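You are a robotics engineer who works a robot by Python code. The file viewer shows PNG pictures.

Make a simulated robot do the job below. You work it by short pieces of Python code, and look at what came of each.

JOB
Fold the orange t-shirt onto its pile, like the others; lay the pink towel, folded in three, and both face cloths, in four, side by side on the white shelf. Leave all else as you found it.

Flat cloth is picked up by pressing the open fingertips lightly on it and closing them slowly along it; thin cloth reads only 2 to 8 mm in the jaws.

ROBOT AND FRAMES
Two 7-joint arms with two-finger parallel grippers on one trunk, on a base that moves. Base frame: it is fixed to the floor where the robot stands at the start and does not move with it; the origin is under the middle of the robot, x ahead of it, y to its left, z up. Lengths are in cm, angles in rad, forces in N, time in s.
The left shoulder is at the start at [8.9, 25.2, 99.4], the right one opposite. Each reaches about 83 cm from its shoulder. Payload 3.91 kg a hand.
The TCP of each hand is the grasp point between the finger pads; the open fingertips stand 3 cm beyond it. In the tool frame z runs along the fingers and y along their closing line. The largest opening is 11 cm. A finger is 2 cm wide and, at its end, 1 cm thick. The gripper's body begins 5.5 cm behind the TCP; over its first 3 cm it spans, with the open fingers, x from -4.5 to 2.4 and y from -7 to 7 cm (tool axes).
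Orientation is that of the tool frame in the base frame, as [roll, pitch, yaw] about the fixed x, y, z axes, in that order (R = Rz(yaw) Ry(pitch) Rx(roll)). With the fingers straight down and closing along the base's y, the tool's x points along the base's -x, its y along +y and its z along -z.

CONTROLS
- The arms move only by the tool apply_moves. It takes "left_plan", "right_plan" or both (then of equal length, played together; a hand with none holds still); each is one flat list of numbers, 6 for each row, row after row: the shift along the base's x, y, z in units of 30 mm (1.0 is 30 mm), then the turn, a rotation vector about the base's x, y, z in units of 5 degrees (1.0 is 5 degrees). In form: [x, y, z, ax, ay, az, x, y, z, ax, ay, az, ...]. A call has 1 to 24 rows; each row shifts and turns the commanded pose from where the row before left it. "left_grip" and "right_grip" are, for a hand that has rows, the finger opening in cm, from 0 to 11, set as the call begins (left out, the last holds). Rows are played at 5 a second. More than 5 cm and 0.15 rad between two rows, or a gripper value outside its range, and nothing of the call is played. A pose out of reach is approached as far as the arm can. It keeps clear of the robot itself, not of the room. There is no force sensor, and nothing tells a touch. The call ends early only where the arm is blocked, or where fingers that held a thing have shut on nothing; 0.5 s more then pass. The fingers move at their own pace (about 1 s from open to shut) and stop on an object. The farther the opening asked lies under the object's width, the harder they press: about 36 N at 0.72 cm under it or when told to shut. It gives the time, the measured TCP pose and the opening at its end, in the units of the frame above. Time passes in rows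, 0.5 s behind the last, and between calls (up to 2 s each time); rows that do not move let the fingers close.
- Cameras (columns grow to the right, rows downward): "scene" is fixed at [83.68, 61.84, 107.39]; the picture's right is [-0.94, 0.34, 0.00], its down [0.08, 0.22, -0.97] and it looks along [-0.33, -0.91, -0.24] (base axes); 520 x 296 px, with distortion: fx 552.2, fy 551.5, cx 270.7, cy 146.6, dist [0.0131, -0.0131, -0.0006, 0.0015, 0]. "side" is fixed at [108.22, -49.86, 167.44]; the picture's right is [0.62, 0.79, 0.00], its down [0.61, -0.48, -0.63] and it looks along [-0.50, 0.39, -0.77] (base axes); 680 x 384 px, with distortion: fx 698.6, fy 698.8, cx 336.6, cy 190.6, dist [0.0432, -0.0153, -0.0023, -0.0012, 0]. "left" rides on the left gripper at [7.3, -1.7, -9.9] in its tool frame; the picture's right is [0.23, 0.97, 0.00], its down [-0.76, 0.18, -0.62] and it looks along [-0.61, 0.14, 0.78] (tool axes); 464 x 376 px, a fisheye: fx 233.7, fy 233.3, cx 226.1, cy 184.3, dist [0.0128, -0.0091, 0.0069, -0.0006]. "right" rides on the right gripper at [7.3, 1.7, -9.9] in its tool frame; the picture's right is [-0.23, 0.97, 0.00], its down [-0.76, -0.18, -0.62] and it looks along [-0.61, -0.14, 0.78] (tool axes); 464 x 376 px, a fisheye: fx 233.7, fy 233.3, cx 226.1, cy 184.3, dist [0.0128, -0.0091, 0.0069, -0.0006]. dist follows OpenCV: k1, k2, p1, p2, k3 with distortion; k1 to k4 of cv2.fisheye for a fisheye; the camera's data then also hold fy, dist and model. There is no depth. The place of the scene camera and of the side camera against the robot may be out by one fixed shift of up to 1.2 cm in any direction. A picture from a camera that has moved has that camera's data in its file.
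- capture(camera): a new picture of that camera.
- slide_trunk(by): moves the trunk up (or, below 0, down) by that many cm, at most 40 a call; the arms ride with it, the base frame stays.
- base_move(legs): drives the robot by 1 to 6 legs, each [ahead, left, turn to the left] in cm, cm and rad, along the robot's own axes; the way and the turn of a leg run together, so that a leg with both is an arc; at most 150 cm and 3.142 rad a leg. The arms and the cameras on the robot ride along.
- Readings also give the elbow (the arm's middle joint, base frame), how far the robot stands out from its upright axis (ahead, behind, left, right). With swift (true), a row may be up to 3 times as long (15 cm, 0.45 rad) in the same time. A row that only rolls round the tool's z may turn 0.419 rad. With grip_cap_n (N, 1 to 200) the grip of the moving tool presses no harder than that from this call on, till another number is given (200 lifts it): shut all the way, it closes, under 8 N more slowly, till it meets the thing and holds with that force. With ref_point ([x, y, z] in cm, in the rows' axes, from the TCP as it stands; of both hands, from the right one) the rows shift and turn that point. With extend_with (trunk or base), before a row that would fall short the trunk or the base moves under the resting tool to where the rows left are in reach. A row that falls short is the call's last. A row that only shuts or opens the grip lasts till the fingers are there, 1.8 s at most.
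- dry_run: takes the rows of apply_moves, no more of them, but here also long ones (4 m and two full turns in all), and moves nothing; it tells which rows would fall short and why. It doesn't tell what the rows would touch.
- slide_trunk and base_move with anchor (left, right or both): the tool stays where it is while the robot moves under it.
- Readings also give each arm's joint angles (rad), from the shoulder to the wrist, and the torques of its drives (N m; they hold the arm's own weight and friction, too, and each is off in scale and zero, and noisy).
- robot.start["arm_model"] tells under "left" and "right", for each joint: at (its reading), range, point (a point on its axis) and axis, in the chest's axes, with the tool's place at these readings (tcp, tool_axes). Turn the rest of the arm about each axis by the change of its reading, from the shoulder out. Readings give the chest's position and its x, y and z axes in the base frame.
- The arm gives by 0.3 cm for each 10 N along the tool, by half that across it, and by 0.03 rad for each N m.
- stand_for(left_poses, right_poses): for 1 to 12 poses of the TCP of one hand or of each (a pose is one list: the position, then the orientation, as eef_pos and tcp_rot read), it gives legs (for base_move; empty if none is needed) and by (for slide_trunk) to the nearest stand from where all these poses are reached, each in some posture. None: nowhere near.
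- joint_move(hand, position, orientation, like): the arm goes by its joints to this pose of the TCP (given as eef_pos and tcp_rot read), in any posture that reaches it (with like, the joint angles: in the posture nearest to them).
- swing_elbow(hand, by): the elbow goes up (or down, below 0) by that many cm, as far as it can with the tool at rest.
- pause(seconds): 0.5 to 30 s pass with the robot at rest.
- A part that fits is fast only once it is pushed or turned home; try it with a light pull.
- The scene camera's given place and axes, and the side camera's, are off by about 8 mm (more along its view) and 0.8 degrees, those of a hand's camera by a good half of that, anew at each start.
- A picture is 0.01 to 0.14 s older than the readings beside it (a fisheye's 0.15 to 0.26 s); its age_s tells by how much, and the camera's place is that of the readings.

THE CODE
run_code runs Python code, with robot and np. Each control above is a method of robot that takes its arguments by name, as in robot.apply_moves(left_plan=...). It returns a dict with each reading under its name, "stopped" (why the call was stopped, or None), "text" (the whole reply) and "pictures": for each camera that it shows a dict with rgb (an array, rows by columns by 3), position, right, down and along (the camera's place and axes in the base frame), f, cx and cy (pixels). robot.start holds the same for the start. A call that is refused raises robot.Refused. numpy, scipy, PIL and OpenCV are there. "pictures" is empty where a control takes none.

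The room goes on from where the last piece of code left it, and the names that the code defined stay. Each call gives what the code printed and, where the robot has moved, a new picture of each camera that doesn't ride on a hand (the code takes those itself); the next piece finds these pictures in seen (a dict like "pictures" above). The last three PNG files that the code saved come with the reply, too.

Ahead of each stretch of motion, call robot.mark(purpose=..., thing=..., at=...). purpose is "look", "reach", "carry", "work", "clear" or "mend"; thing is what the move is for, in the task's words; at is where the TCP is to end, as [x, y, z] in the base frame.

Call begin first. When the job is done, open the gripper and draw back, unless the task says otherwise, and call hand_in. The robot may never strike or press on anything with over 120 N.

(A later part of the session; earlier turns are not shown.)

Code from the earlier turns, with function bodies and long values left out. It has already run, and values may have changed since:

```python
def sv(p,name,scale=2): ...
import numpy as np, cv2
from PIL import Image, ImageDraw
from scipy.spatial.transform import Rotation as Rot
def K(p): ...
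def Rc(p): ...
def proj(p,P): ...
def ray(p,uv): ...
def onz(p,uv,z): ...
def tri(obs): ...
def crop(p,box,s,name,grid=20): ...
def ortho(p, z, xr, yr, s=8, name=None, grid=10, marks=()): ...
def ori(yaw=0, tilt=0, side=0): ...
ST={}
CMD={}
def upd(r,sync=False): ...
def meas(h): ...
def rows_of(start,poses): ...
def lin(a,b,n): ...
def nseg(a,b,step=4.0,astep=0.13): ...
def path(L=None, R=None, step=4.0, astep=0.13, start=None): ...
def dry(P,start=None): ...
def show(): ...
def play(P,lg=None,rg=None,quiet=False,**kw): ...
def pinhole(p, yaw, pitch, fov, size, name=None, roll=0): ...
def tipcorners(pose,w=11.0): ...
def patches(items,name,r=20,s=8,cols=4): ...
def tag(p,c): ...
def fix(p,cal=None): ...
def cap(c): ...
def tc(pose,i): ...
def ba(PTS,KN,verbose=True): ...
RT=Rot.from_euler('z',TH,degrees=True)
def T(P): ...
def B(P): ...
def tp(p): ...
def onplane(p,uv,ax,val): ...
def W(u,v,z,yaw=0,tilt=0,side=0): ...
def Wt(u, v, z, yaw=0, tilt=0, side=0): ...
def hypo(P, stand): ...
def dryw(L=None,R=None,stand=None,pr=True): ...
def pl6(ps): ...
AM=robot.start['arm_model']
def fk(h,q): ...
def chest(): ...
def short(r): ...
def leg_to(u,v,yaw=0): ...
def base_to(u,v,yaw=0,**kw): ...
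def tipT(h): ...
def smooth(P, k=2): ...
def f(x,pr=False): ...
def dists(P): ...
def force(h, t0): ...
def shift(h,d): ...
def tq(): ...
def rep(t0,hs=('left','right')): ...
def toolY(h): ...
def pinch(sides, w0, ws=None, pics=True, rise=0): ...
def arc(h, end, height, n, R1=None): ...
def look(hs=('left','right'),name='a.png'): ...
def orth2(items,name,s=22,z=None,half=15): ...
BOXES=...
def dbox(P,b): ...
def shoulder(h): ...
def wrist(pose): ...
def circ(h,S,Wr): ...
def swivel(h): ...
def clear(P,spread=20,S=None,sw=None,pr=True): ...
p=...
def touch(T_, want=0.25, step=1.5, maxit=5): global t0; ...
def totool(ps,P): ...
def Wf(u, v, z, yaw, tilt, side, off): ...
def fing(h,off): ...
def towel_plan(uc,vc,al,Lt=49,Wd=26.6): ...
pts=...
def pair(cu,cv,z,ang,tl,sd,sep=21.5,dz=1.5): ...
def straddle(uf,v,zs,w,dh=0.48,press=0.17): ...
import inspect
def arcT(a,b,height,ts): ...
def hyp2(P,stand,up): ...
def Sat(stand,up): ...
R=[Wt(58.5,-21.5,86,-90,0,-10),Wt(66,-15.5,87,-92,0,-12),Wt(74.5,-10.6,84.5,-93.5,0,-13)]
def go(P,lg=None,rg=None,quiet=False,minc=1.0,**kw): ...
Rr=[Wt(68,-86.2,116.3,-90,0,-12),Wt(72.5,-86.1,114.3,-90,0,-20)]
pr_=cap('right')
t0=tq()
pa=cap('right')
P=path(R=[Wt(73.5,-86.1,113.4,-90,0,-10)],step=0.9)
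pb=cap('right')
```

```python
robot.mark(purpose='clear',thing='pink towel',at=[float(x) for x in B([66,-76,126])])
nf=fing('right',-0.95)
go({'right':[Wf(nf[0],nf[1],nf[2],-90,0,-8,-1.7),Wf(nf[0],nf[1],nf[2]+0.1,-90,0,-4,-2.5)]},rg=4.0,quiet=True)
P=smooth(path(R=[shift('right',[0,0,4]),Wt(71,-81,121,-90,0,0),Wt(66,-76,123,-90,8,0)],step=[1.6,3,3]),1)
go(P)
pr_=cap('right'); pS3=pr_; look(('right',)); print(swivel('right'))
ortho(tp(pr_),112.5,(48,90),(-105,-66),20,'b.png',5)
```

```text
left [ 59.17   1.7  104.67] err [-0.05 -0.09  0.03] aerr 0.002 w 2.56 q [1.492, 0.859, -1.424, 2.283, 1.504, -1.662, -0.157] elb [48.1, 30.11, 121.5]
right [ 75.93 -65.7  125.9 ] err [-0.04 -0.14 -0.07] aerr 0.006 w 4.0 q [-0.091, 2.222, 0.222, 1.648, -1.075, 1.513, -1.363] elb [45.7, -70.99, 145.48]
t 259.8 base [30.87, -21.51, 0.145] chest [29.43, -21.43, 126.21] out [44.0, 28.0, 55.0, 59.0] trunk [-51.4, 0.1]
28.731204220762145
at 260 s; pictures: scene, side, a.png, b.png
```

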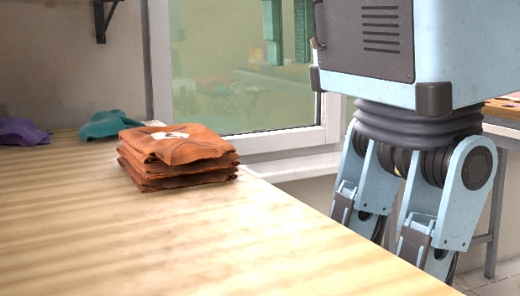

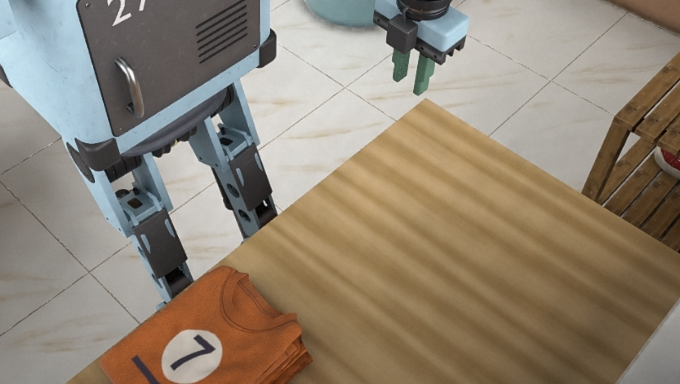

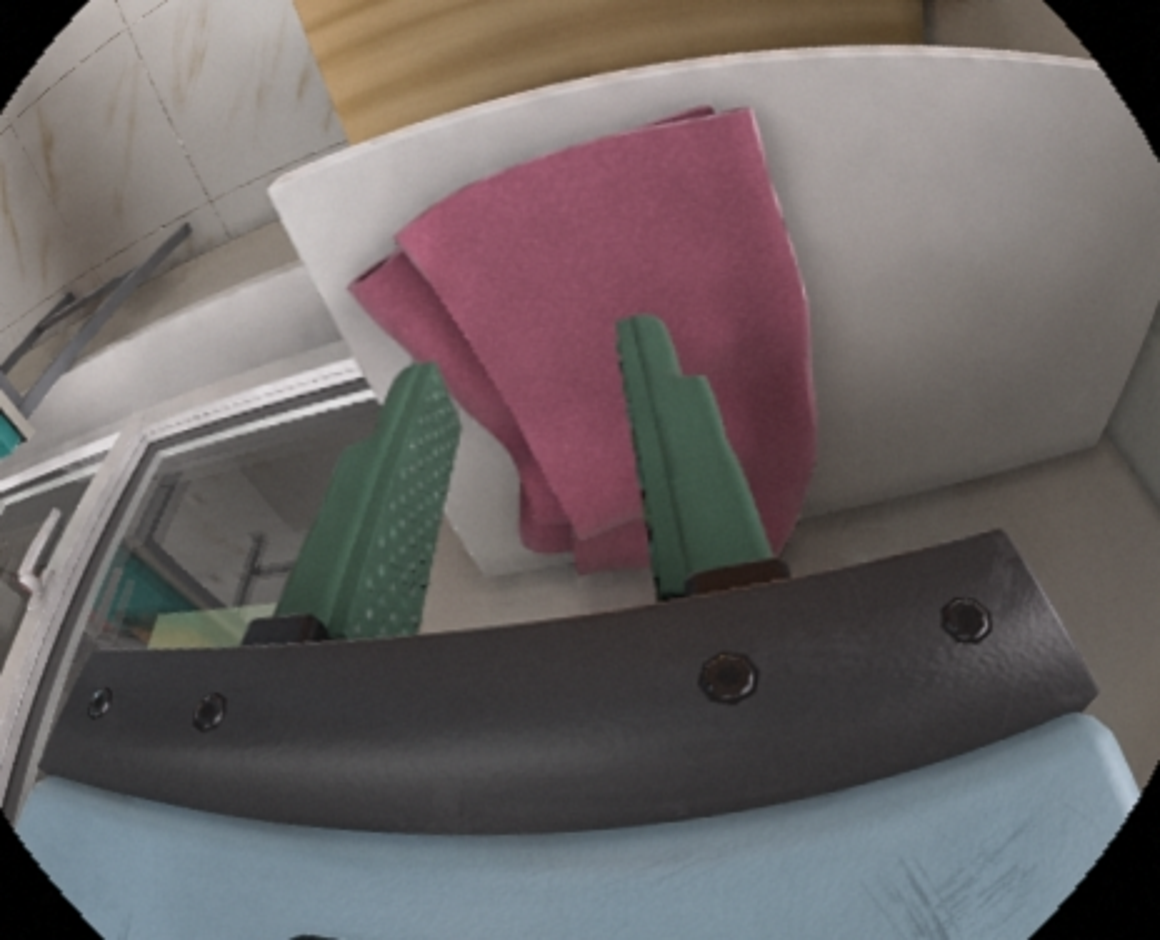

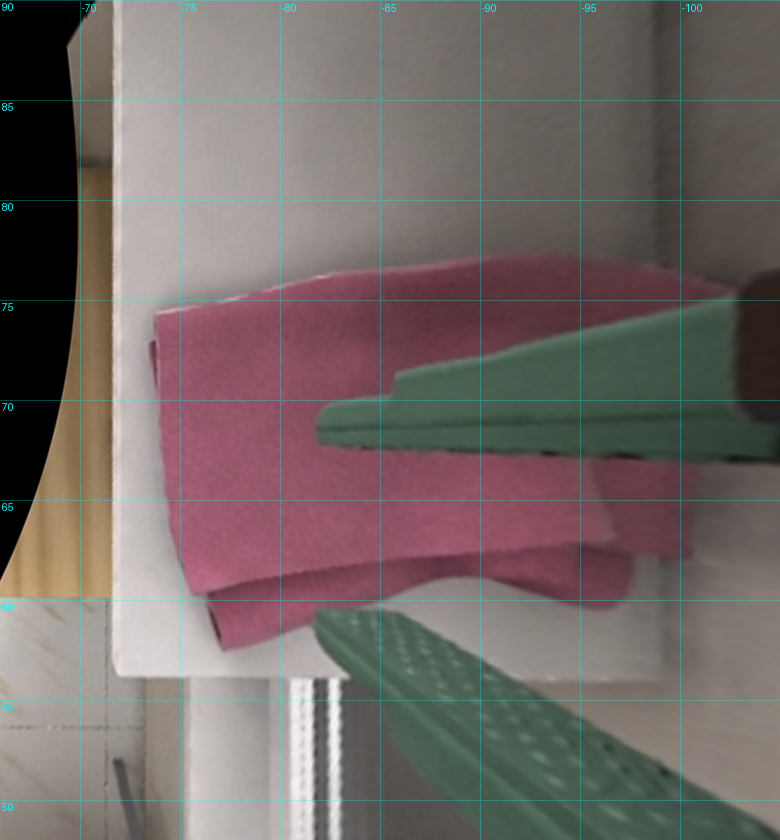

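```python
crop(pr_,(125,30,340,245),5,'c.png',20)
Q=tp(pr_); print(Q['position'])
for uv in[(110,75),(194,230),(442,177),(139,115),(159,95),(301,43),(286,43),(210,218),(231,215),(231,229)]:
    print(uv,[np.round(onz(Q,uv,z),1).tolist() for z in(111.5,113.5)])
```

```text
[ 68.20096751 -68.1682066  133.4988274 ]
(110, 75) [[[56.0, -72.2, 111.5]], [[57.1, -71.8, 113.5]]]
(194, 230) [[[55.5, -100.5, 111.5]], [[56.7, -97.5, 113.5]]]
(442, 177) [[[104.9, -100.0, 111.5]], [[101.6, -97.1, 113.5]]]
(139, 115) [[[57.0, -77.6, 111.5]], [[58.0, -76.7, 113.5]]]
(159, 95) [[[60.1, -76.1, 111.5]], [[60.8, -75.4, 113.5]]]
(301, 43) [[[74.8, -74.0, 111.5]], [[74.2, -73.5, 113.5]]]
(286, 43) [[[73.3, -73.8, 111.5]], [[72.8, -73.3, 113.5]]]
(210, 218) [[[59.2, -97.7, 111.5]], [[60.1, -95.0, 113.5]]]
(231, 215) [[[62.7, -97.9, 111.5]], [[63.2, -95.2, 113.5]]]
(231, 229) [[[61.8, -101.9, 111.5]], [[62.4, -98.8, 113.5]]]
at 260 s; pictures: c.png
```

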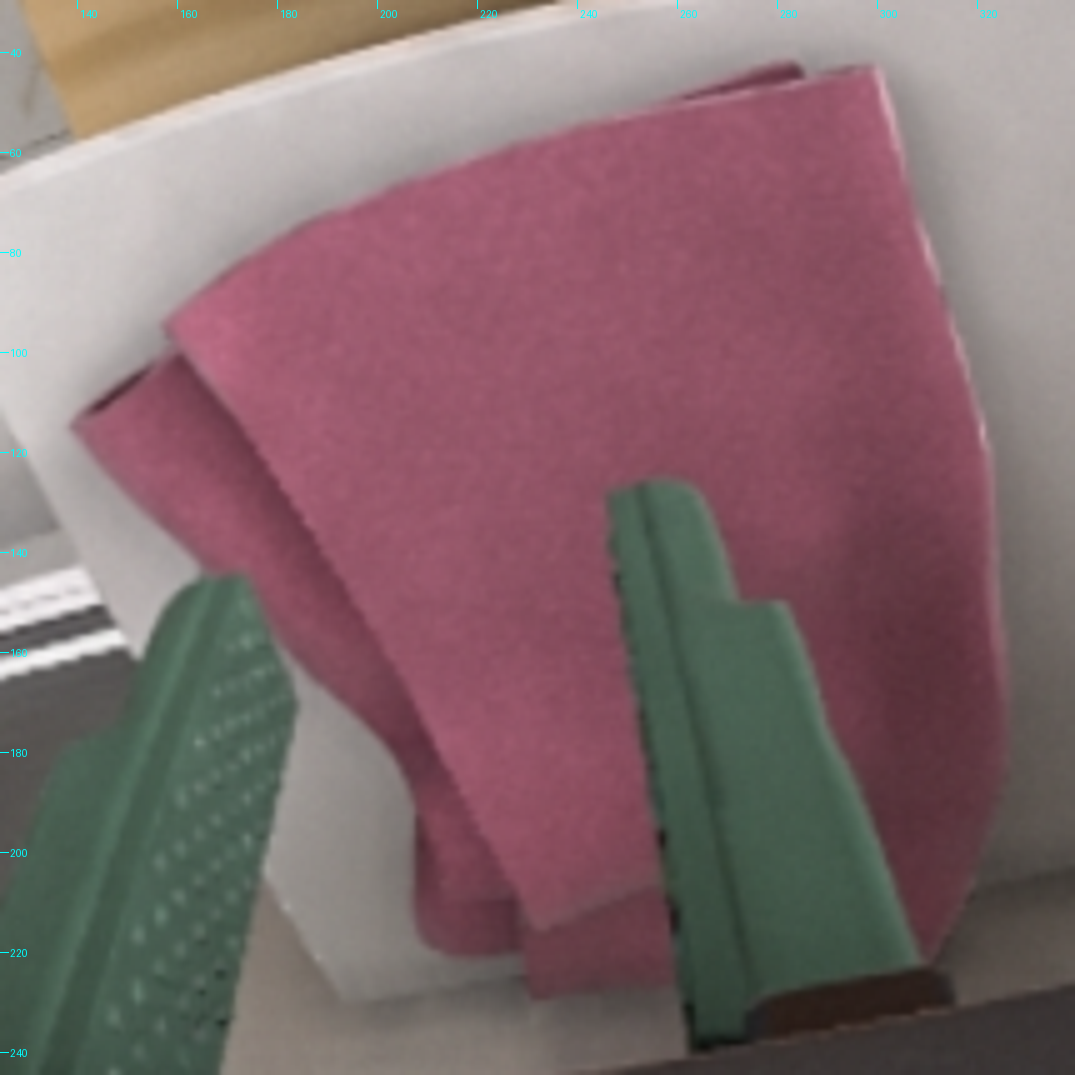

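```python
robot.mark(purpose='work',thing='pink towel',at=[float(x) for x in B([65.2,-74,116])])
G=Wt(65.0,-77.9,112.9,-80)
go(smooth(path(R=[Wt(65.2,-77.5,117,-82)],step=3)),quiet=True)
touch({'right':G},want=0.16)
zc=T(CMD['right'][0])[2]-3
go(path(R=[Wt(65.3,-73.9,zc,-90)],step=0.8),quiet=True); rep(t0,['right'])
pa=cap('right'); look(('right',))
ortho(tp(pa),112.8,(48,90),(-105,-66),20,'b.png',5)
```

```text
right tip [ 65.01 -78.02 113.13] dz 0.23 F [-1.4 -1.1  7.1] w 3.97;
  right tip [ 65.39 -74.07 113.1 ] dz 0.20 F [-3.4 -3.   8.7] w 3.97;
at 263 s; pictures: scene, side, a.png, b.png
```

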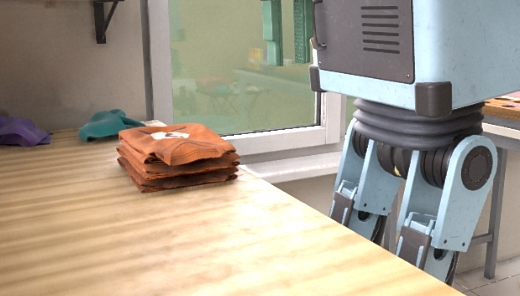

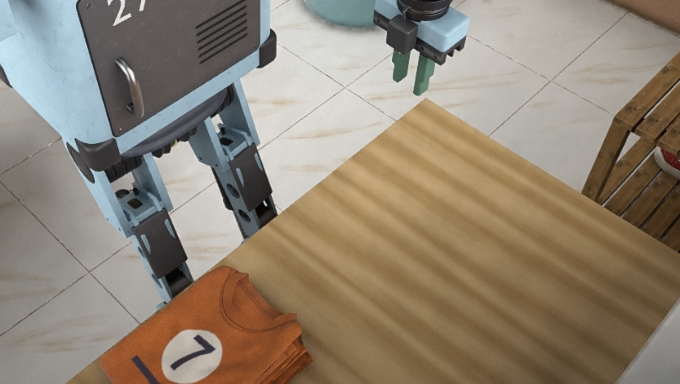

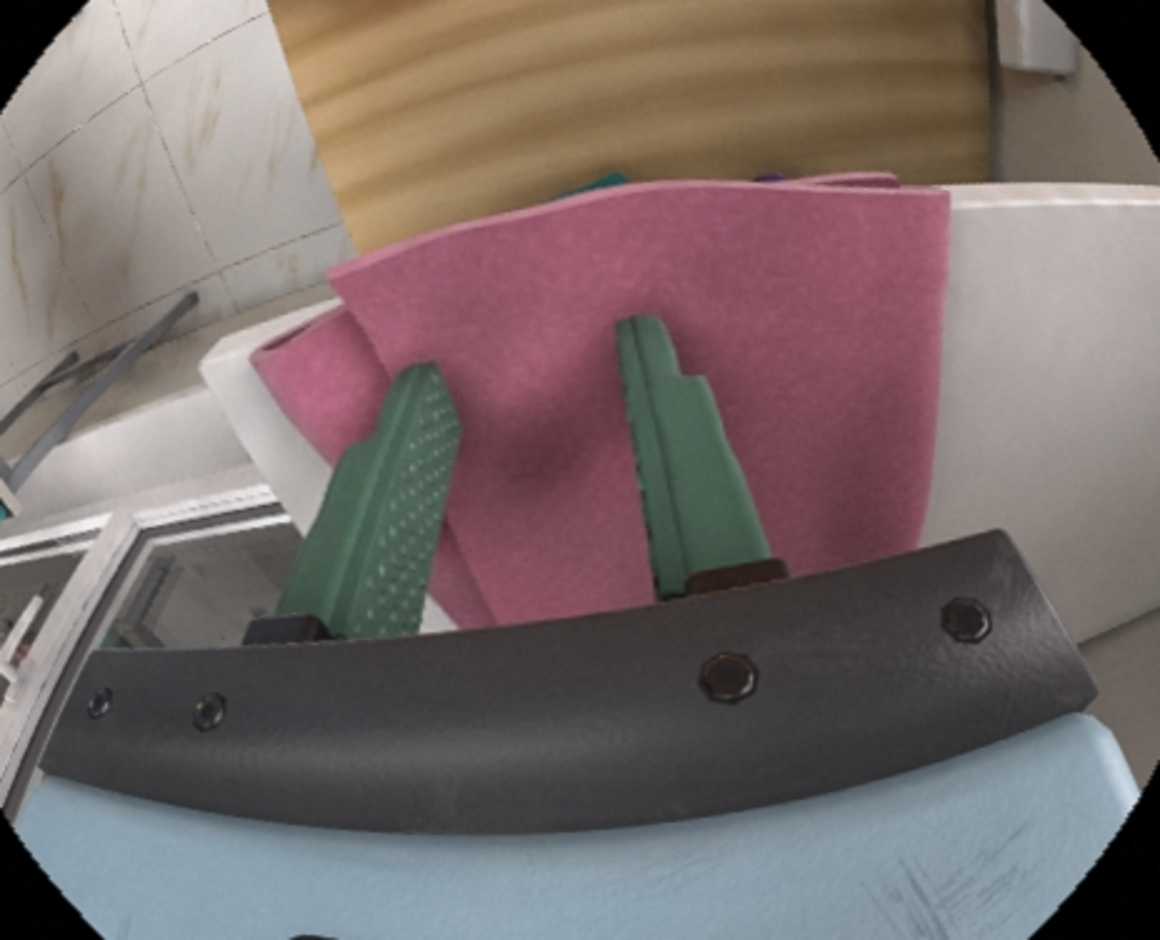

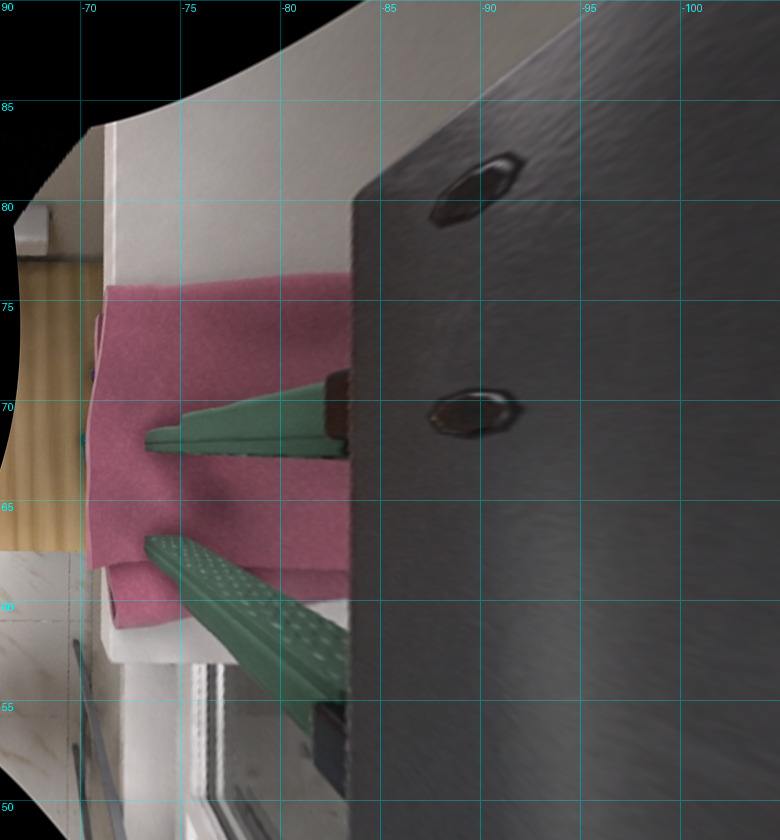

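```python
robot.mark(purpose='clear',thing='pink towel',at=[float(x) for x in B([68,-70,125])])
P=smooth(path(R=[shift('right',[0,0,3]),Wt(68,-71,122,-90,18,0)],step=[1.6,2.6]),1)
go(P,rg=6.0)
pr_=cap('right'); pS4=pr_; look(('right',)); print(swivel('right'))
ortho(tp(pr_),112.8,(48,90),(-105,-66),20,'b.png',5)
```

```text
left [ 59.19   1.69 104.69] err [-0.03 -0.1   0.05] aerr 0.002 w 2.56 q [1.487, 0.857, -1.428, 2.278, 1.501, -1.658, -0.161] elb [47.99, 30.0, 121.71]
right [ 77.24 -59.93 124.84] err [ 0.07 -0.11 -0.01] aerr 0.004 w 5.98 q [-0.229, 2.368, 0.326, 1.756, -1.148, 1.456, -1.147] elb [48.8, -66.98, 148.09]
t 264.9 base [30.87, -21.51, 0.145] chest [29.33, -21.45, 126.28] out [46.0, 28.0, 55.0, 56.0] trunk [-51.4, 0.1]
38.00001395012919
at 265 s; pictures: scene, side, a.png, b.png
```

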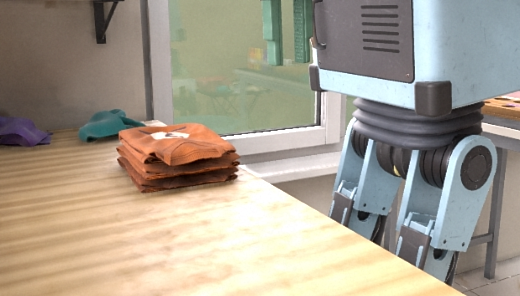

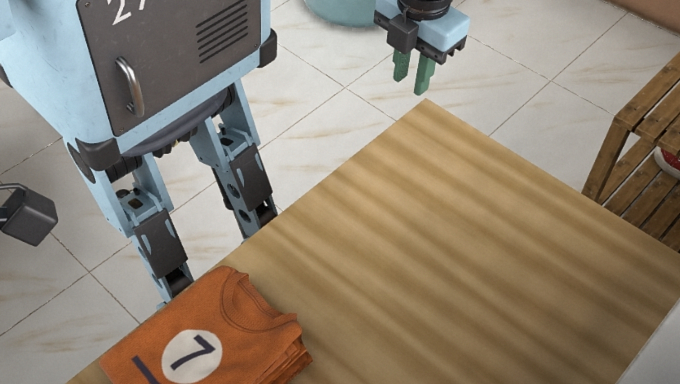

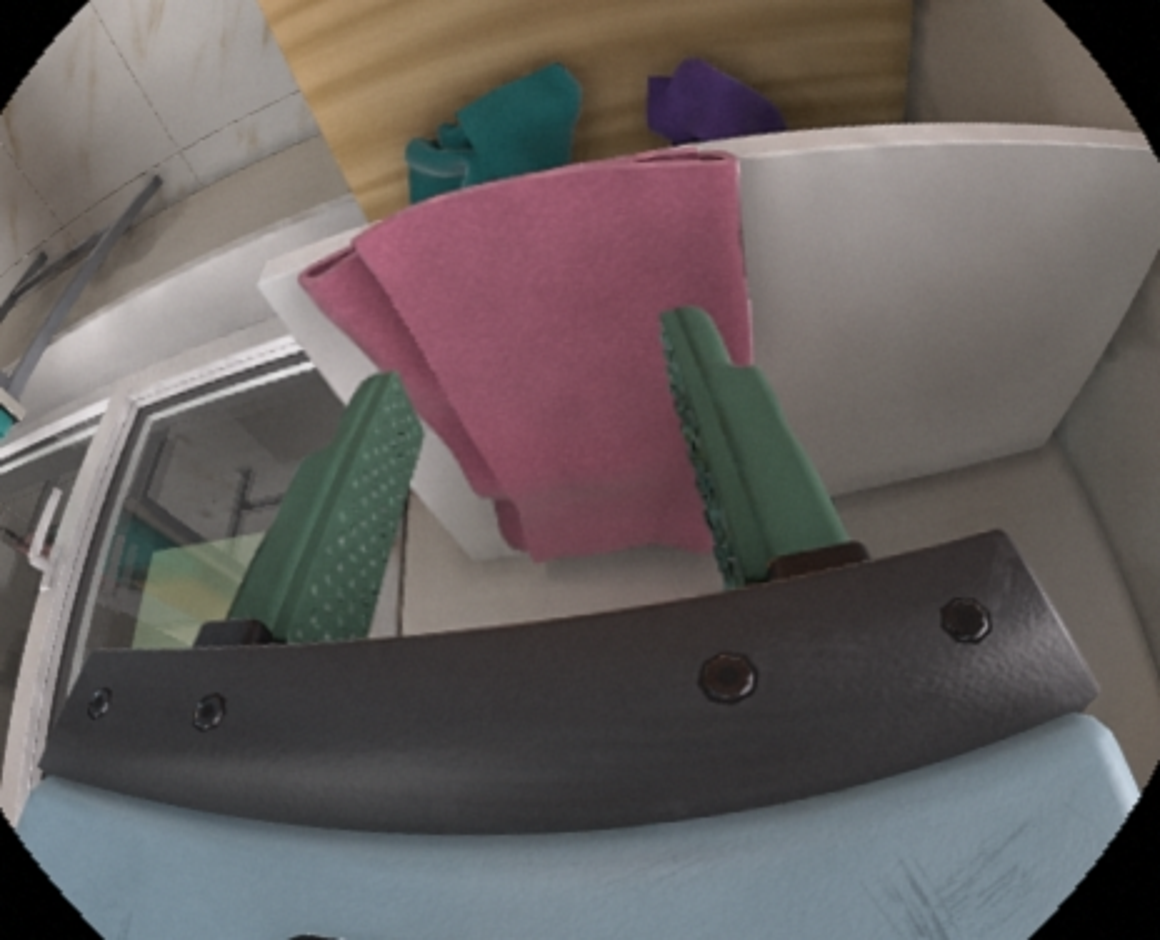

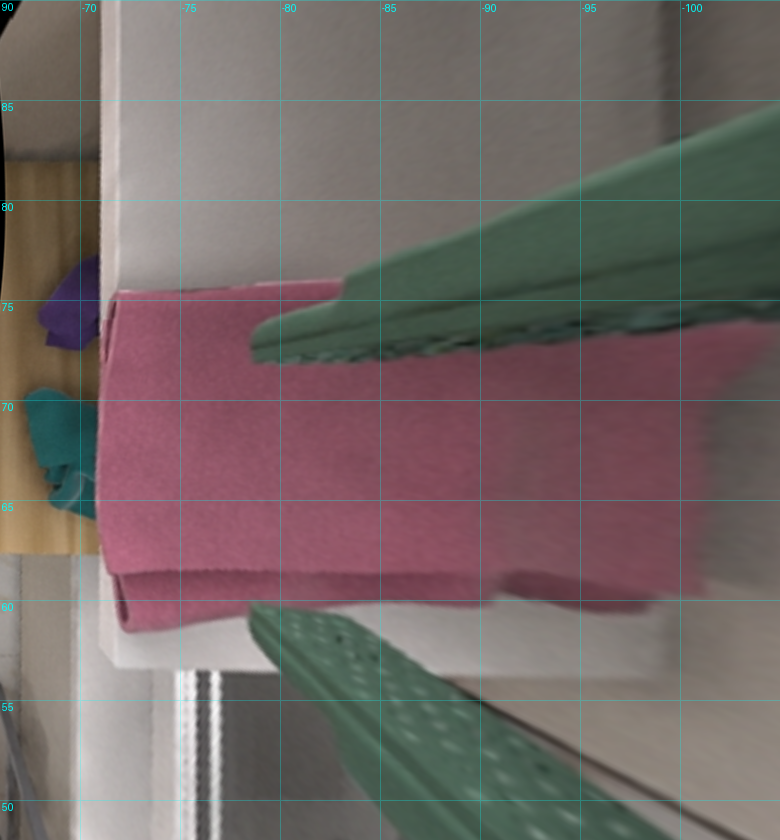

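```python
BOXES['shelf']=(np.array([55.7,-103,109.3]),np.array([106,-71.8,112.0]))
BOXES['wall']=(np.array([-100,-125,0]),np.array([125,-100.0,250]))
BOXES['pile']=(np.array([50,-59.5,77]),np.array([69.5,-35,86.0]))
Rr=[Wt(70,-62,118,-90,22),Wt(72,-62,108,-90,30)]
P=path(R=Rr,step=4); dry(P); clear(P)
# with the trunk down
for dn in(14,20,26):
    S={'right':np.array([35.0 if dn<20 else 36.5,-50.5,126.0-dn])}
    for nm,ps in(('look',Wt(72,-68,90,-90,30)),('teal',Wt(70,-81,78.5,-90,30)),('teal2',Wt(55,-88,78.5,-120,35)),('purple',Wt(80,-83,78.5,-60,35))):
        print(dn,nm,'D %.1f'%np.linalg.norm(wrist(ps)-S['right']),[ (sw,clear({'right':[ps]},S=S,sw=sw,spread=8,pr=False)) for sw in(-60,-30,0,30,60)])
crop(pr_,(150,10,330,90),7,'c.png',20)
sc=cap('scene'); crop(sc,(0,95,170,160),8,'d.png',20)
```

```text
every row is in reach
right swivel 38 {}
14 look D 37.7 [(-60, -2.6), (-30, -0.6), (0, -6.5), (30, -2.0), (60, 4.8)]
14 teal D 42.6 [(-60, 0.5), (-30, 0.2), (0, -2.1), (30, -6.5), (60, -6.5)]
14 teal2 D 40.5 [(-60, -3.2), (-30, -3.2), (0, -3.4), (30, -4.2), (60, -6.0)]
14 purple D 46.9 [(-60, 0.5), (-30, -1.5), (0, -3.3), (30, -6.5), (60, -6.5)]
20 look D 36.2 [(-60, -3.8), (-30, -0.6), (0, -6.5), (30, -3.7), (60, 4.3)]
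20 teal D 39.7 [(-60, -4.7), (-30, 0.1), (0, -2.3), (30, -6.0), (60, -6.5)]
20 teal2 D 37.6 [(-60, -3.2), (-30, -3.2), (0, -3.3), (30, -3.9), (60, -5.1)]
20 purple D 44.0 [(-60, -4.5), (-30, -1.2), (0, -3.8), (30, -6.0), (60, -6.5)]
26 look D 37.2 [(-60, -4.7), (-30, -1.1), (0, -5.9), (30, -5.2), (60, 3.6)]
26 teal D 38.8 [(-60, -6.5), (-30, -0.2), (0, -2.2), (30, -4.6), (60, -6.3)]
26 teal2 D 36.5 [(-60, -3.8), (-30, -3.2), (0, -3.2), (30, -3.5), (60, -3.9)]
26 purple D 43.1 [(-60, -6.5), (-30, -0.5), (0, -4.0), (30, -4.5), (60, -6.5)]
at 265 s; pictures: scene, side, c.png, d.png
```

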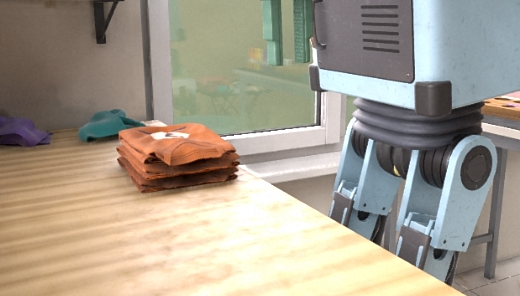

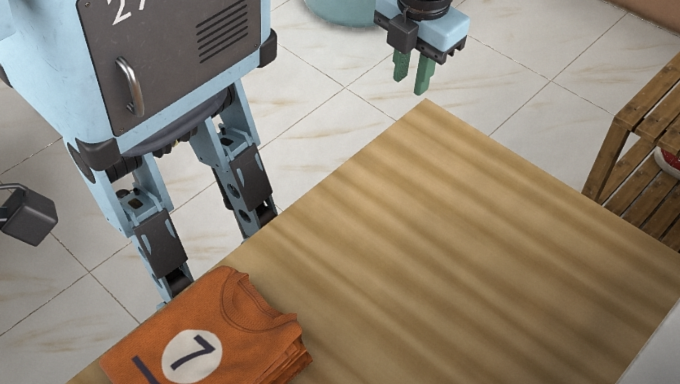

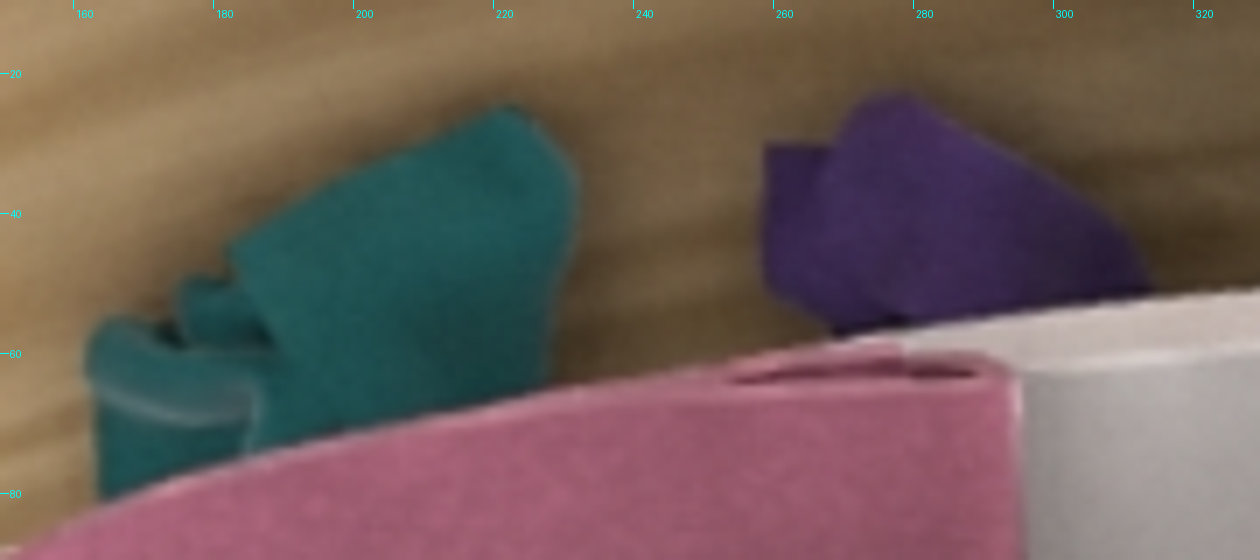

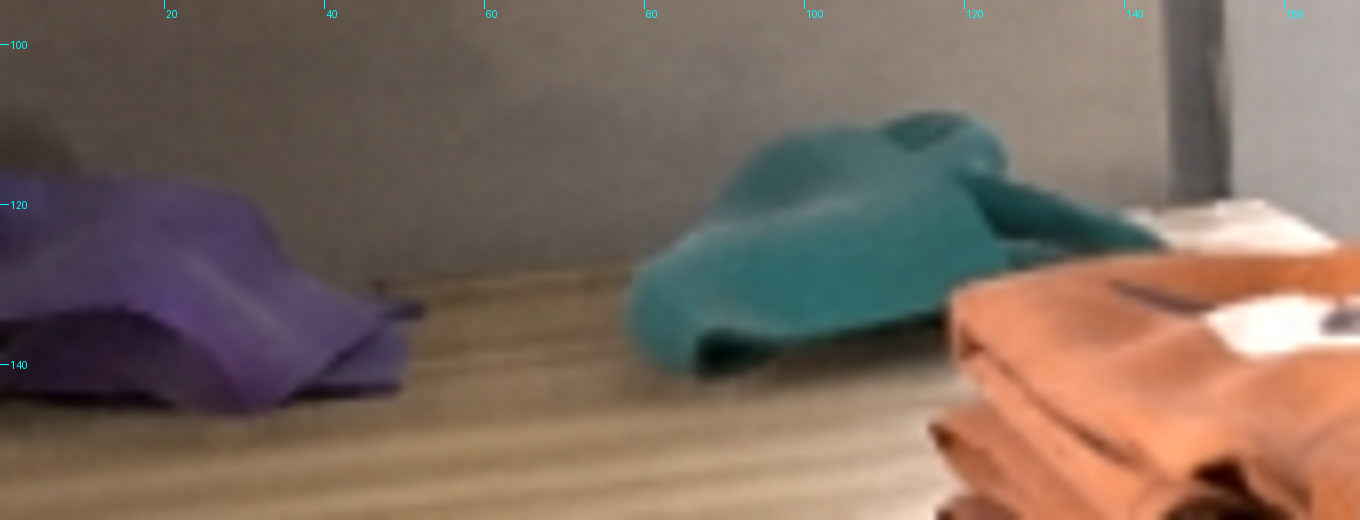

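```python
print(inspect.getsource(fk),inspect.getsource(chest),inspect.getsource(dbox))
print({k:np.round(v,2).tolist() for k,v in AM['right'].items()})
def fkT(h,q,ch=None):
    c,C=ch or chest(); p,R,pts,axs=fk(h,q)
    Rm=R.as_matrix() if hasattr(R,'as_matrix') else R
    return c+C@p, Rot.from_matrix(C@Rm), [c+C@x for x in pts], [C@a for a in axs]
p,R,pts,axs=fkT('right',ST['right_joint angles']); print(p,meas('right')[0],(R*meas('right')[1].inv()).magnitude()); print(np.round([T(x) for x in pts],1), T(ST['right_elbow']))
def track(h,q,poses,ch=None,k0=0.0,qn=None,Wq=None):
    q=np.array(q,float); out=[]; rg=np.array(AM[h]['range'])
    for pt,Rt in poses:
        for it in range(12):
            p,R,pts,axs=fkT(h,q,ch)
            e=np.r_[(pt-p)/100,(Rt*R.inv()).as_rotvec()]
            if np.linalg.norm(e)<2e-4: break
            J=np.array([np.r_[np.cross(axs[i],(p-pts[i])/100),axs[i]] for i in range(7)]).T
            free=np.ones(7)
            for _ in range(3):
                Jw=J*free; dq=Jw.T@np.linalg.solve(Jw@Jw.T+1e-6*np.eye(6),e)
                bad=((q+dq<rg[:,0])|(q+dq>rg[:,1]))&(free>0)
                if not bad.any(): break
                free[bad]=0
            s=min(1,0.15/max(1e-9,np.abs(dq).max())); q=q+dq*s
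        out.append(q.copy())
    return out
def dense(ws,st): return path(R=ws,step=1.0,astep=0.03,start={'right':st})['right']
qA=[1.833,0.375,-1.463,1.819,-1.403,1.691,-0.115]
tests=[(qA,[Wt(60,-48,115,-90),Wt(51,-62,117.5,-90),Wt(48,-73,119.5,-90),Wt(47.5,-80,120.5,-90)],[1.508,1.911,-0.902,2.028,-1.281,1.979,-1.372]),
([1.508,1.911,-0.902,2.028,-1.281,1.979,-1.372],[Wt(48,-85,121,-90),Wt(52,-86.3,121,-90),Wt(58,-86.3,120.5,-90),Wt(63,-86.3,118.8,-90,0,-4)],[-0.106,2.021,0.147,1.379,-1.127,1.625,-1.682]),
([-0.106,2.021,0.147,1.379,-1.127,1.625,-1.682],[Wt(68,-86.2,116.3,-90,0,-12),Wt(72.5,-86.1,114.3,-90,0,-20)],[-1.03,2.443,0.408,0.468,-0.803,1.831,-2.042]),
([-0.836,2.332,0.384,0.785,-0.834,1.587,-1.904],[Wt(75,-86,117.5,-90),Wt(71,-81,121,-90,0,0),Wt(66,-76,123,-90,8,0)],[-0.091,2.222,0.222,1.648,-1.075,1.513,-1.363])]
for q0,ws,q1 in tests:
    st=fkT('right',q0)[:2]; qs=track('right',q0,dense(ws,st)); print(qs[-1].round(2),np.round(q1,2),T(fkT('right',qs[-1])[2][3]).round(1),T(fkT('right',q1)[2][3]).round(1))
```

```text
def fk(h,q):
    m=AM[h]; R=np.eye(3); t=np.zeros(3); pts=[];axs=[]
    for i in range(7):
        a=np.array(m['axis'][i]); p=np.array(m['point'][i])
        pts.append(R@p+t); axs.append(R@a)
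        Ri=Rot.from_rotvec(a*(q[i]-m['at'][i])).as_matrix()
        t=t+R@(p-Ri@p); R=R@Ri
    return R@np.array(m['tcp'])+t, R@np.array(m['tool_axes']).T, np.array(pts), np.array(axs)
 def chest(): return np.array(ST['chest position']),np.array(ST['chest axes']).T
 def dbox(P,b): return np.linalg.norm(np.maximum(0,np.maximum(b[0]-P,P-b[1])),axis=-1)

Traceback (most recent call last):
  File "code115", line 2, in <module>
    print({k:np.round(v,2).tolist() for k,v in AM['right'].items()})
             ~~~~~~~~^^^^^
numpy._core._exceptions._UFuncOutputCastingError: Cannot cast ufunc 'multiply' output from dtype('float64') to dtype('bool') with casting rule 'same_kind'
at 265 s; pictures: none, as the robot has not moved
```

```python
def fkT(h,q,ch=None):
    c,C=ch or chest(); p,R,pts,axs=fk(h,q)
    return c+C@p, Rot.from_matrix(C@R), c+pts@C.T, axs@C.T
p,R,pts,axs=fkT('right',ST['right_joint angles']); print(p,meas('right')[0],(R*meas('right')[1].inv()).magnitude()); print(np.round(T(pts),1), T(ST['right_elbow']))
def track(h,q,poses,ch=None):
    q=np.array(q,float); out=[]; rg=np.array(AM[h]['range'])
    for pt,Rt in poses:
        for it in range(12):
            p,R,pts,axs=fkT(h,q,ch)
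            e=np.r_[(pt-p)/100,(Rt*R.inv()).as_rotvec()]
            if np.linalg.norm(e)<2e-4: break
            J=np.array([np.r_[np.cross(axs[i],(p-pts[i])/100),axs[i]] for i in range(7)]).T
            free=np.ones(7)
            for _ in range(3):
                Jw=J*free; dq=Jw.T@np.linalg.solve(Jw@Jw.T+1e-6*np.eye(6),e)
                bad=((q+dq<rg[:,0])|(q+dq>rg[:,1]))&(free>0)
                if not bad.any(): break
                free[bad]=0
            s=min(1,0.15/max(1e-9,np.abs(dq).max())); q=q+dq*s
        out.append(q.copy())
    return out
def dense(ws,st): return path(R=ws,step=1.0,astep=0.03,start={'right':st})['right']
qA=[1.833,0.375,-1.463,1.819,-1.403,1.691,-0.115]
tests=[(qA,[Wt(60,-48,115,-90),Wt(51,-62,117.5,-90),Wt(48,-73,119.5,-90),Wt(47.5,-80,120.5,-90)],[1.508,1.911,-0.902,2.028,-1.281,1.979,-1.372]),
([1.508,1.911,-0.902,2.028,-1.281,1.979,-1.372],[Wt(48,-85,121,-90),Wt(52,-86.3,121,-90),Wt(58,-86.3,120.5,-90),Wt(63,-86.3,118.8,-90,0,-4)],[-0.106,2.021,0.147,1.379,-1.127,1.625,-1.682]),
([-0.106,2.021,0.147,1.379,-1.127,1.625,-1.682],[Wt(68,-86.2,116.3,-90,0,-12),Wt(72.5,-86.1,114.3,-90,0,-20)],[-1.03,2.443,0.408,0.468,-0.803,1.831,-2.042]),
([-0.836,2.332,0.384,0.785,-0.834,1.587,-1.904],[Wt(75,-86,117.5,-90),Wt(71,-81,121,-90,0,0),Wt(66,-76,123,-90,8,0)],[-0.091,2.222,0.222,1.648,-1.075,1.513,-1.363])]
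for q0,ws,q1 in tests:
    st=fkT('right',q0)[:2]; qs=track('right',q0,dense(ws,st)); print(qs[-1].round(2),np.round(q1,2),T(fkT('right',qs[-1])[2][3]).round(1),T(fkT('right',q1)[2][3]).round(1))
```

```text
[ 77.22031253 -59.93515906 124.79149254] [ 77.24 -59.93 124.84] 0.0014255801221661312
[[ 28.  -43.6 126. ]
 [ 28.  -50.6 126. ]
 [ 30.4 -57.6 132.8]
 [ 38.9 -73.2 148.1]
 [ 49.1 -71.6 147.7]
 [ 68.  -64.3 142.8]
 [ 68.  -66.  137.6]] [ 38.90113496 -73.17419011 148.09      ]
[ 1.56  1.89 -0.94  2.03 -1.29  2.   -1.36] [ 1.51  1.91 -0.9   2.03 -1.28  1.98 -1.37] [ 20.  -82.9 128.8] [ 19.5 -82.7 129.5]
[-0.16  1.95  0.28  1.38 -1.21  1.7  -1.65] [-0.11  2.02  0.15  1.38 -1.13  1.62 -1.68] [ 34.2 -81.2 138. ] [ 34.1 -80.4 139.9]
[-1.04  2.45  0.42  0.47 -0.81  1.83 -2.04] [-1.03  2.44  0.41  0.47 -0.8   1.83 -2.04] [ 53.1 -71.  134.2] [ 53.  -71.1 134.3]
[-0.1   2.24  0.2   1.65 -1.06  1.49 -1.37] [-0.09  2.22  0.22  1.65 -1.08  1.51 -1.36] [ 35.3 -76.2 146.1] [ 35.1 -76.6 145.7]
at 265 s; pictures: none, as the robot has not moved
```

```python
c0=np.array(robot.start['chest position']); C0=np.array(robot.start['chest axes']).T
c2,C2=chest(); x,y,hd=ST['robot x, y, heading']; Rb=Rot.from_euler('z',-hd)
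p,R,_,_=fk('right',[2.445,0.401,-1.634,2.035,-1.227,1.497,0.031]); C1=Wt(66,-15,99,-90)[1].as_matrix()@R.T
def pit(C): return np.arcsin(-C[2,0])
TR=np.array([[c0[2],c0[0],pit(C0)],[111.92,4.77,pit(C1)],[c2[2],Rb.apply(c2-[x,y,0])[0],pit(C2)]]); print(TR)
def chestAt(stand,zc):
    a=np.interp(zc,TR[:,0],TR[:,1]); pt=np.interp(zc,TR[:,0],TR[:,2]); Rz=RT*Rot.from_euler('z',stand[2],degrees=True)
    return B([stand[0],stand[1],0])+Rz.apply([a,0,zc]),(Rz*Rot.from_euler('y',pt)).as_matrix()
for k in('bracket','bracket2'): BOXES.pop(k,None)
for nm,u0 in(('brN',59),('brF',98)):
    for j,(vv,zz) in enumerate(((-96,98),(-91,102),(-86,105.5),(-78,108))): BOXES[nm+str(j)]=(np.array([u0,-103,zz]),np.array([u0+4.5,vv,110]))
BOXES['towel']=(np.array([58,-100,111]),np.array([76.5,-70.5,114.5]))
HP=np.array([[x,y,z] for x in(-4.5,2.4) for y in(-6,0,6) for z in(-5.5,-8.5)]+[[x,y,z] for x in(-4.5,4.5) for y in(-4.5,4.5) for z in(-11,-14)]+[[x,y,z] for x in (5.5,10) for y in(-3.5,3.5) for z in(-8.5,-12.5)])
def clr(h,q,ch=None,skip=()):
    p,R,pts,_=fkT(h,q,ch); t=np.linspace(0,1,9)[:,None]; S,E,Wr=T(pts[1]),T(pts[3]),T(pts[5])
    parts={'upper':(S+(E-S)*t,6.5),'elbow':(E[None],8.0),'fore':(E+(Wr-E)*t,7.0),'hand':(T(p+R.apply(HP)),0)}
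    return min((round(float(dbox(X,b).min()-r),1),nm,k) for nm,(X,r) in parts.items() for k,b in BOXES.items() if k not in skip)
def simp(h,ws,q0=None,ch=None,pr=True,skip=()):
    q0=np.array(ST[h+'_joint angles'] if q0 is None else q0); st=fkT(h,q0,ch)[:2]
    out=[];worst=(99,);err=0
    for w in ws:
        ps=lin(st,w,max(1,nseg(st,w,2.0,0.06))); qs=track(h,q0,ps,ch); q0=qs[-1]; st=w
        c=min(clr(h,q,ch,skip) for q in qs); e=max(np.linalg.norm(fkT(h,q,ch)[0]-p_[0]) for q,p_ in zip(qs,ps))
        rg=np.array(AM[h]['range']); m=np.minimum(q0-rg[:,0],rg[:,1]-q0)
        if pr: print('  ',T(w[0]+w[1].apply([0,0,3])).round(0),q0.round(2),'elb',T(fkT(h,q0,ch)[2][3]).round(0),c,'err %.1f'%e,'lim j%d %.2f'%(m.argmin()+1,m.min()))
        out.append(q0); worst=min(worst,c); err=max(err,e)
    return out,worst,err
def iks(h,pose,ch=None,n=60,seed=0):
    rs=np.random.RandomState(seed); rg=np.array(AM[h]['range']); sol=[]
    for i in range(n):
        q=rs.uniform(rg[:,0],rg[:,1])*0.5+0.5*np.array([2,0.8,-1.5,1.6,-1.3 if h=='right' else 1.3,1.2 if h=='right' else -1.2,0])
        q=track(h,q,[pose]*5,ch)[-1]; p,R,_,_=fkT(h,q,ch)
        if np.linalg.norm(p-pose[0])<0.1 and (R*pose[1].inv()).magnitude()<0.01: sol.append(q)
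    return sol
for stand in[(27.6,-25.6,0),(28.1,-17,0),(28.1,-10.3,0)]:
  for zc in(101,106,112):
    ch=chestAt(stand,zc); o=[]
    for nm,ps in(('teal',Wt(64,-83,81,-70,35)),('teal2',Wt(54.5,-88,78.6,-90,35)),('purple',Wt(79,-83,78.6,-50,35))):
        so=iks('right',ps,ch,14); cs=sorted([(clr('right',q,ch,('table',)),T(fkT('right',q,ch)[2][3]).round(0).tolist()) for q in so],reverse=True)
        o.append((nm,len(so),cs[0] if cs else None))
    print(stand,zc,o)
```

```text
[[100.56         7.3          0.62944969]
 [111.92         4.77         0.50242847]
 [126.28        -1.51516955   0.11787276]]
(27.6, -25.6, 0) 101 [('teal', 4, ((3.3, 'fore', 'shelf'), [32.0, -84.0, 99.0])), ('teal2', 3, ((5.5, 'fore', 'brN3'), [25.0, -82.0, 103.0])), ('purple', 6, ((4.6, 'fore', 'shelf'), [68.0, -44.0, 107.0]))]
(27.6, -25.6, 0) 106 [('teal', 4, ((2.4, 'fore', 'shelf'), [32.0, -84.0, 104.0])), ('teal2', 3, ((5.3, 'fore', 'shelf'), [26.0, -83.0, 107.0])), ('purple', 6, ((3.0, 'fore', 'brN3'), [42.0, -83.0, 100.0]))]
(27.6, -25.6, 0) 112 [('teal', 3, ((0.8, 'fore', 'shelf'), [34.0, -84.0, 110.0])), ('teal2', 4, ((4.8, 'fore', 'shelf'), [28.0, -84.0, 110.0])), ('purple', 8, ((5.5, 'fore', 'brN3'), [41.0, -79.0, 94.0]))]
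(28.1, -17, 0) 101 [('teal', 4, ((3.3, 'fore', 'shelf'), [70.0, -42.0, 99.0])), ('teal2', 3, ((5.2, 'fore', 'pile'), [70.0, -49.0, 99.0])), ('purple', 5, ((4.9, 'upper', 'pile'), [42.0, -72.0, 86.0]))]
(28.1, -17, 0) 106 [('teal', 5, ((3.3, 'fore', 'shelf'), [69.0, -42.0, 102.0])), ('teal2', 3, ((4.6, 'fore', 'shelf'), [69.0, -49.0, 103.0])), ('purple', 6, ((5.1, 'fore', 'pile'), [69.0, -43.0, 100.0]))]
(28.1, -17, 0) 112 [('teal', 5, ((3.3, 'fore', 'shelf'), [67.0, -41.0, 102.0])), ('teal2', 4, ((4.3, 'fore', 'shelf'), [67.0, -48.0, 104.0])), ('purple', 7, ((5.3, 'fore', 'shelf'), [67.0, -43.0, 102.0]))]
(28.1, -10.3, 0) 101 [('teal', 4, ((3.2, 'fore', 'shelf'), [29.0, -68.0, 100.0])), ('teal2', 3, ((5.4, 'fore', 'shelf'), [27.0, -67.0, 106.0])), ('purple', 5, ((4.9, 'fore', 'shelf'), [40.0, -69.0, 98.0]))]
(28.1, -10.3, 0) 106 [('teal', 4, ((2.6, 'elbow', 'pile'), [68.0, -41.0, 97.0])), ('teal2', 4, ((5.0, 'fore', 'shelf'), [28.0, -68.0, 109.0])), ('purple', 6, ((4.9, 'fore', 'shelf'), [68.0, -44.0, 105.0]))]
(28.1, -10.3, 0) 112 [('teal', 4, ((3.3, 'fore', 'shelf'), [65.0, -41.0, 98.0])), ('teal2', 4, ((4.4, 'fore', 'shelf'), [29.0, -68.0, 113.0])), ('purple', 5, ((1.5, 'fore', 'shelf'), [42.0, -68.0, 105.0]))]
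at 265 s; pictures: none, as the robot has not moved
```

```python
def simtrunk(h,q,pose,stand,z0,z1,pr=True):
    worst=(99,)
    for z in np.linspace(z0,z1,12)[1:]:
        ch=chestAt(stand,z); ps=(pose[0]+np.array([0,0,z-z0]),pose[1]); q=track(h,q,[ps],ch)[-1]; worst=min(worst,clr(h,q,ch))
    if pr: print('  trunk',z1,q.round(2),'elb',T(fkT(h,q,ch)[2][3]).round(0),worst)
    return q,ps
stand=(27.55,-25.6,0.23)
for zc in(101,106,111):
    print('chest',zc)
    w=Wt(70,-62,95+126.28-zc-5,-90,18)
    o,_,_=simp('right',[w])
    q,ps=simtrunk('right',o[-1],w,stand,126.28,zc)
    ch=chestAt(stand,zc)
    simp('right',[Wt(66,-74,86,-75,35),Wt(63,-83,81,-70,38),Wt(66,-74,88,-75,38),Wt(72,-60,98,-80,25),Wt(70,-25,108,-90,0),Wt(66,-28,79,-90,0)],q0=q,ch=ch)
```

```text
chest 101
   [ 70. -62. 115.] [-0.44  2.53  0.43  1.84 -1.11  1.29 -0.89] elb [ 45. -69. 148.] (12.3, 'hand', 'towel') err 0.0 lim j2 0.04
  trunk 101 [ 0.27  2.35  0.43  2.16 -1.19  1.39 -0.73] elb [ 48. -74. 122.] (-1.7, 'fore', 'towel')
   [ 66. -74.  86.] [ 0.56  2.14 -0.04  2.4  -1.77  1.43 -0.9 ] elb [ 41. -79. 117.] (-3.3, 'fore', 'shelf') err 0.0 lim j4 0.11
   [ 63. -83.  81.] [ 0.85  2.14 -0.65  2.38 -2.13  1.17 -1.04] elb [ 35. -80. 116.] (-3.5, 'fore', 'shelf') err 0.0 lim j4 0.13
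   [ 66. -74.  88.] [ 0.57  2.12  0.02  2.41 -1.77  1.52 -0.91] elb [ 40. -79. 117.] (-3.2, 'fore', 'shelf') err 0.0 lim j4 0.10
   [ 72. -60.  98.] [ 0.3   2.46  0.58  2.05 -1.13  1.54 -0.91] elb [ 47. -70. 125.] (-2.7, 'fore', 'shelf') err 0.0 lim j2 0.10
   [ 70. -25. 108.] [-0.29  2.56  1.53  1.59 -1.03  1.93 -0.46] elb [ 60. -66. 118.] (-2.7, 'elbow', 'towel') err 19.0 lim j2 0.00
   [ 66. -28.  79.] [-0.29  2.56  1.53  1.82 -0.94  1.82 -0.28] elb [ 60. -66. 118.] (-2.7, 'elbow', 'towel') err 26.7 lim j2 0.00
chest 106
   [ 70. -62. 110.] [-0.53  2.53  0.41  1.88 -1.19  1.19 -0.82] elb [ 47. -69. 147.] (8.6, 'hand', 'towel') err 0.0 lim j2 0.04
  trunk 106 [ 0.09  2.38  0.39  2.17 -1.28  1.26 -0.67] elb [ 49. -73. 126.] (0.2, 'fore', 'towel')
   [ 66. -74.  86.] [ 0.27  2.24 -0.05  2.38 -1.88  1.26 -0.74] elb [ 44. -77. 124.] (-3.3, 'fore', 'shelf') err 0.0 lim j4 0.13
   [ 63. -83.  81.] [ 0.46  2.15 -0.54  2.33 -2.27  1.06 -0.82] elb [ 40. -80. 121.] (-4.6, 'fore', 'shelf') err 0.0 lim j4 0.18
   [ 66. -74.  88.] [ 0.3   2.25 -0.02  2.4  -1.87  1.32 -0.74] elb [ 44. -77. 124.] (-4.3, 'fore', 'shelf') err 0.0 lim j4 0.11
   [ 72. -60.  98.] [ 0.17  2.5   0.51  2.09 -1.19  1.4  -0.85] elb [ 49. -69. 129.] (-2.1, 'fore', 'towel') err 0.0 lim j2 0.07
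   [ 70. -25. 108.] [-0.44  2.57  1.52  1.64 -1.1   1.84 -0.46] elb [ 61. -66. 121.] (-0.6, 'elbow', 'towel') err 18.1 lim j2 0.00
   [ 66. -28.  79.] [-0.44  2.57  1.52  1.91 -1.03  1.74 -0.22] elb [ 61. -66. 121.] (-0.6, 'elbow', 'towel') err 26.7 lim j2 0.00
chest 111
   [ 70. -62. 105.] [-0.64  2.54  0.39  1.89 -1.27  1.09 -0.75] elb [ 49. -69. 145.] (6.2, 'hand', 'towel') err 0.0 lim j2 0.03
  trunk 111 [-0.11  2.42  0.36  2.15 -1.37  1.14 -0.6 ] elb [ 52. -72. 129.] (2.0, 'fore', 'towel')
   [ 66. -74.  86.] [-0.02  2.32 -0.03  2.32 -1.99  1.12 -0.58] elb [ 49. -75. 128.] (-3.5, 'fore', 'towel') err 0.0 lim j4 0.19
   [ 63. -83.  81.] [ 0.05  2.17 -0.39  2.25 -2.4   0.99 -0.61] elb [ 45. -79. 125.] (-5.8, 'fore', 'shelf') err 0.0 lim j4 0.26
   [ 66. -74.  88.] [ 0.02  2.35 -0.02  2.35 -1.98  1.18 -0.57] elb [ 48. -74. 129.] (-5.6, 'fore', 'shelf') err 0.0 lim j4 0.16
   [ 72. -60.  98.] [ 0.02  2.55  0.45  2.11 -1.27  1.26 -0.78] elb [ 50. -68. 134.] (-1.5, 'fore', 'towel') err 0.0 lim j2 0.02
   [ 70. -25. 108.] [-0.66  2.57  1.59  1.79 -1.22  1.82 -0.3 ] elb [ 62. -66. 122.] (-0.2, 'elbow', 'towel') err 16.2 lim j2 0.00
   [ 66. -28.  79.] [-0.66  2.57  1.59  1.85 -1.17  1.82 -0.27] elb [ 62. -66. 122.] (0.2, 'elbow', 'towel') err 28.9 lim j2 0.00
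at 265 s; pictures: none, as the robot has not moved
```

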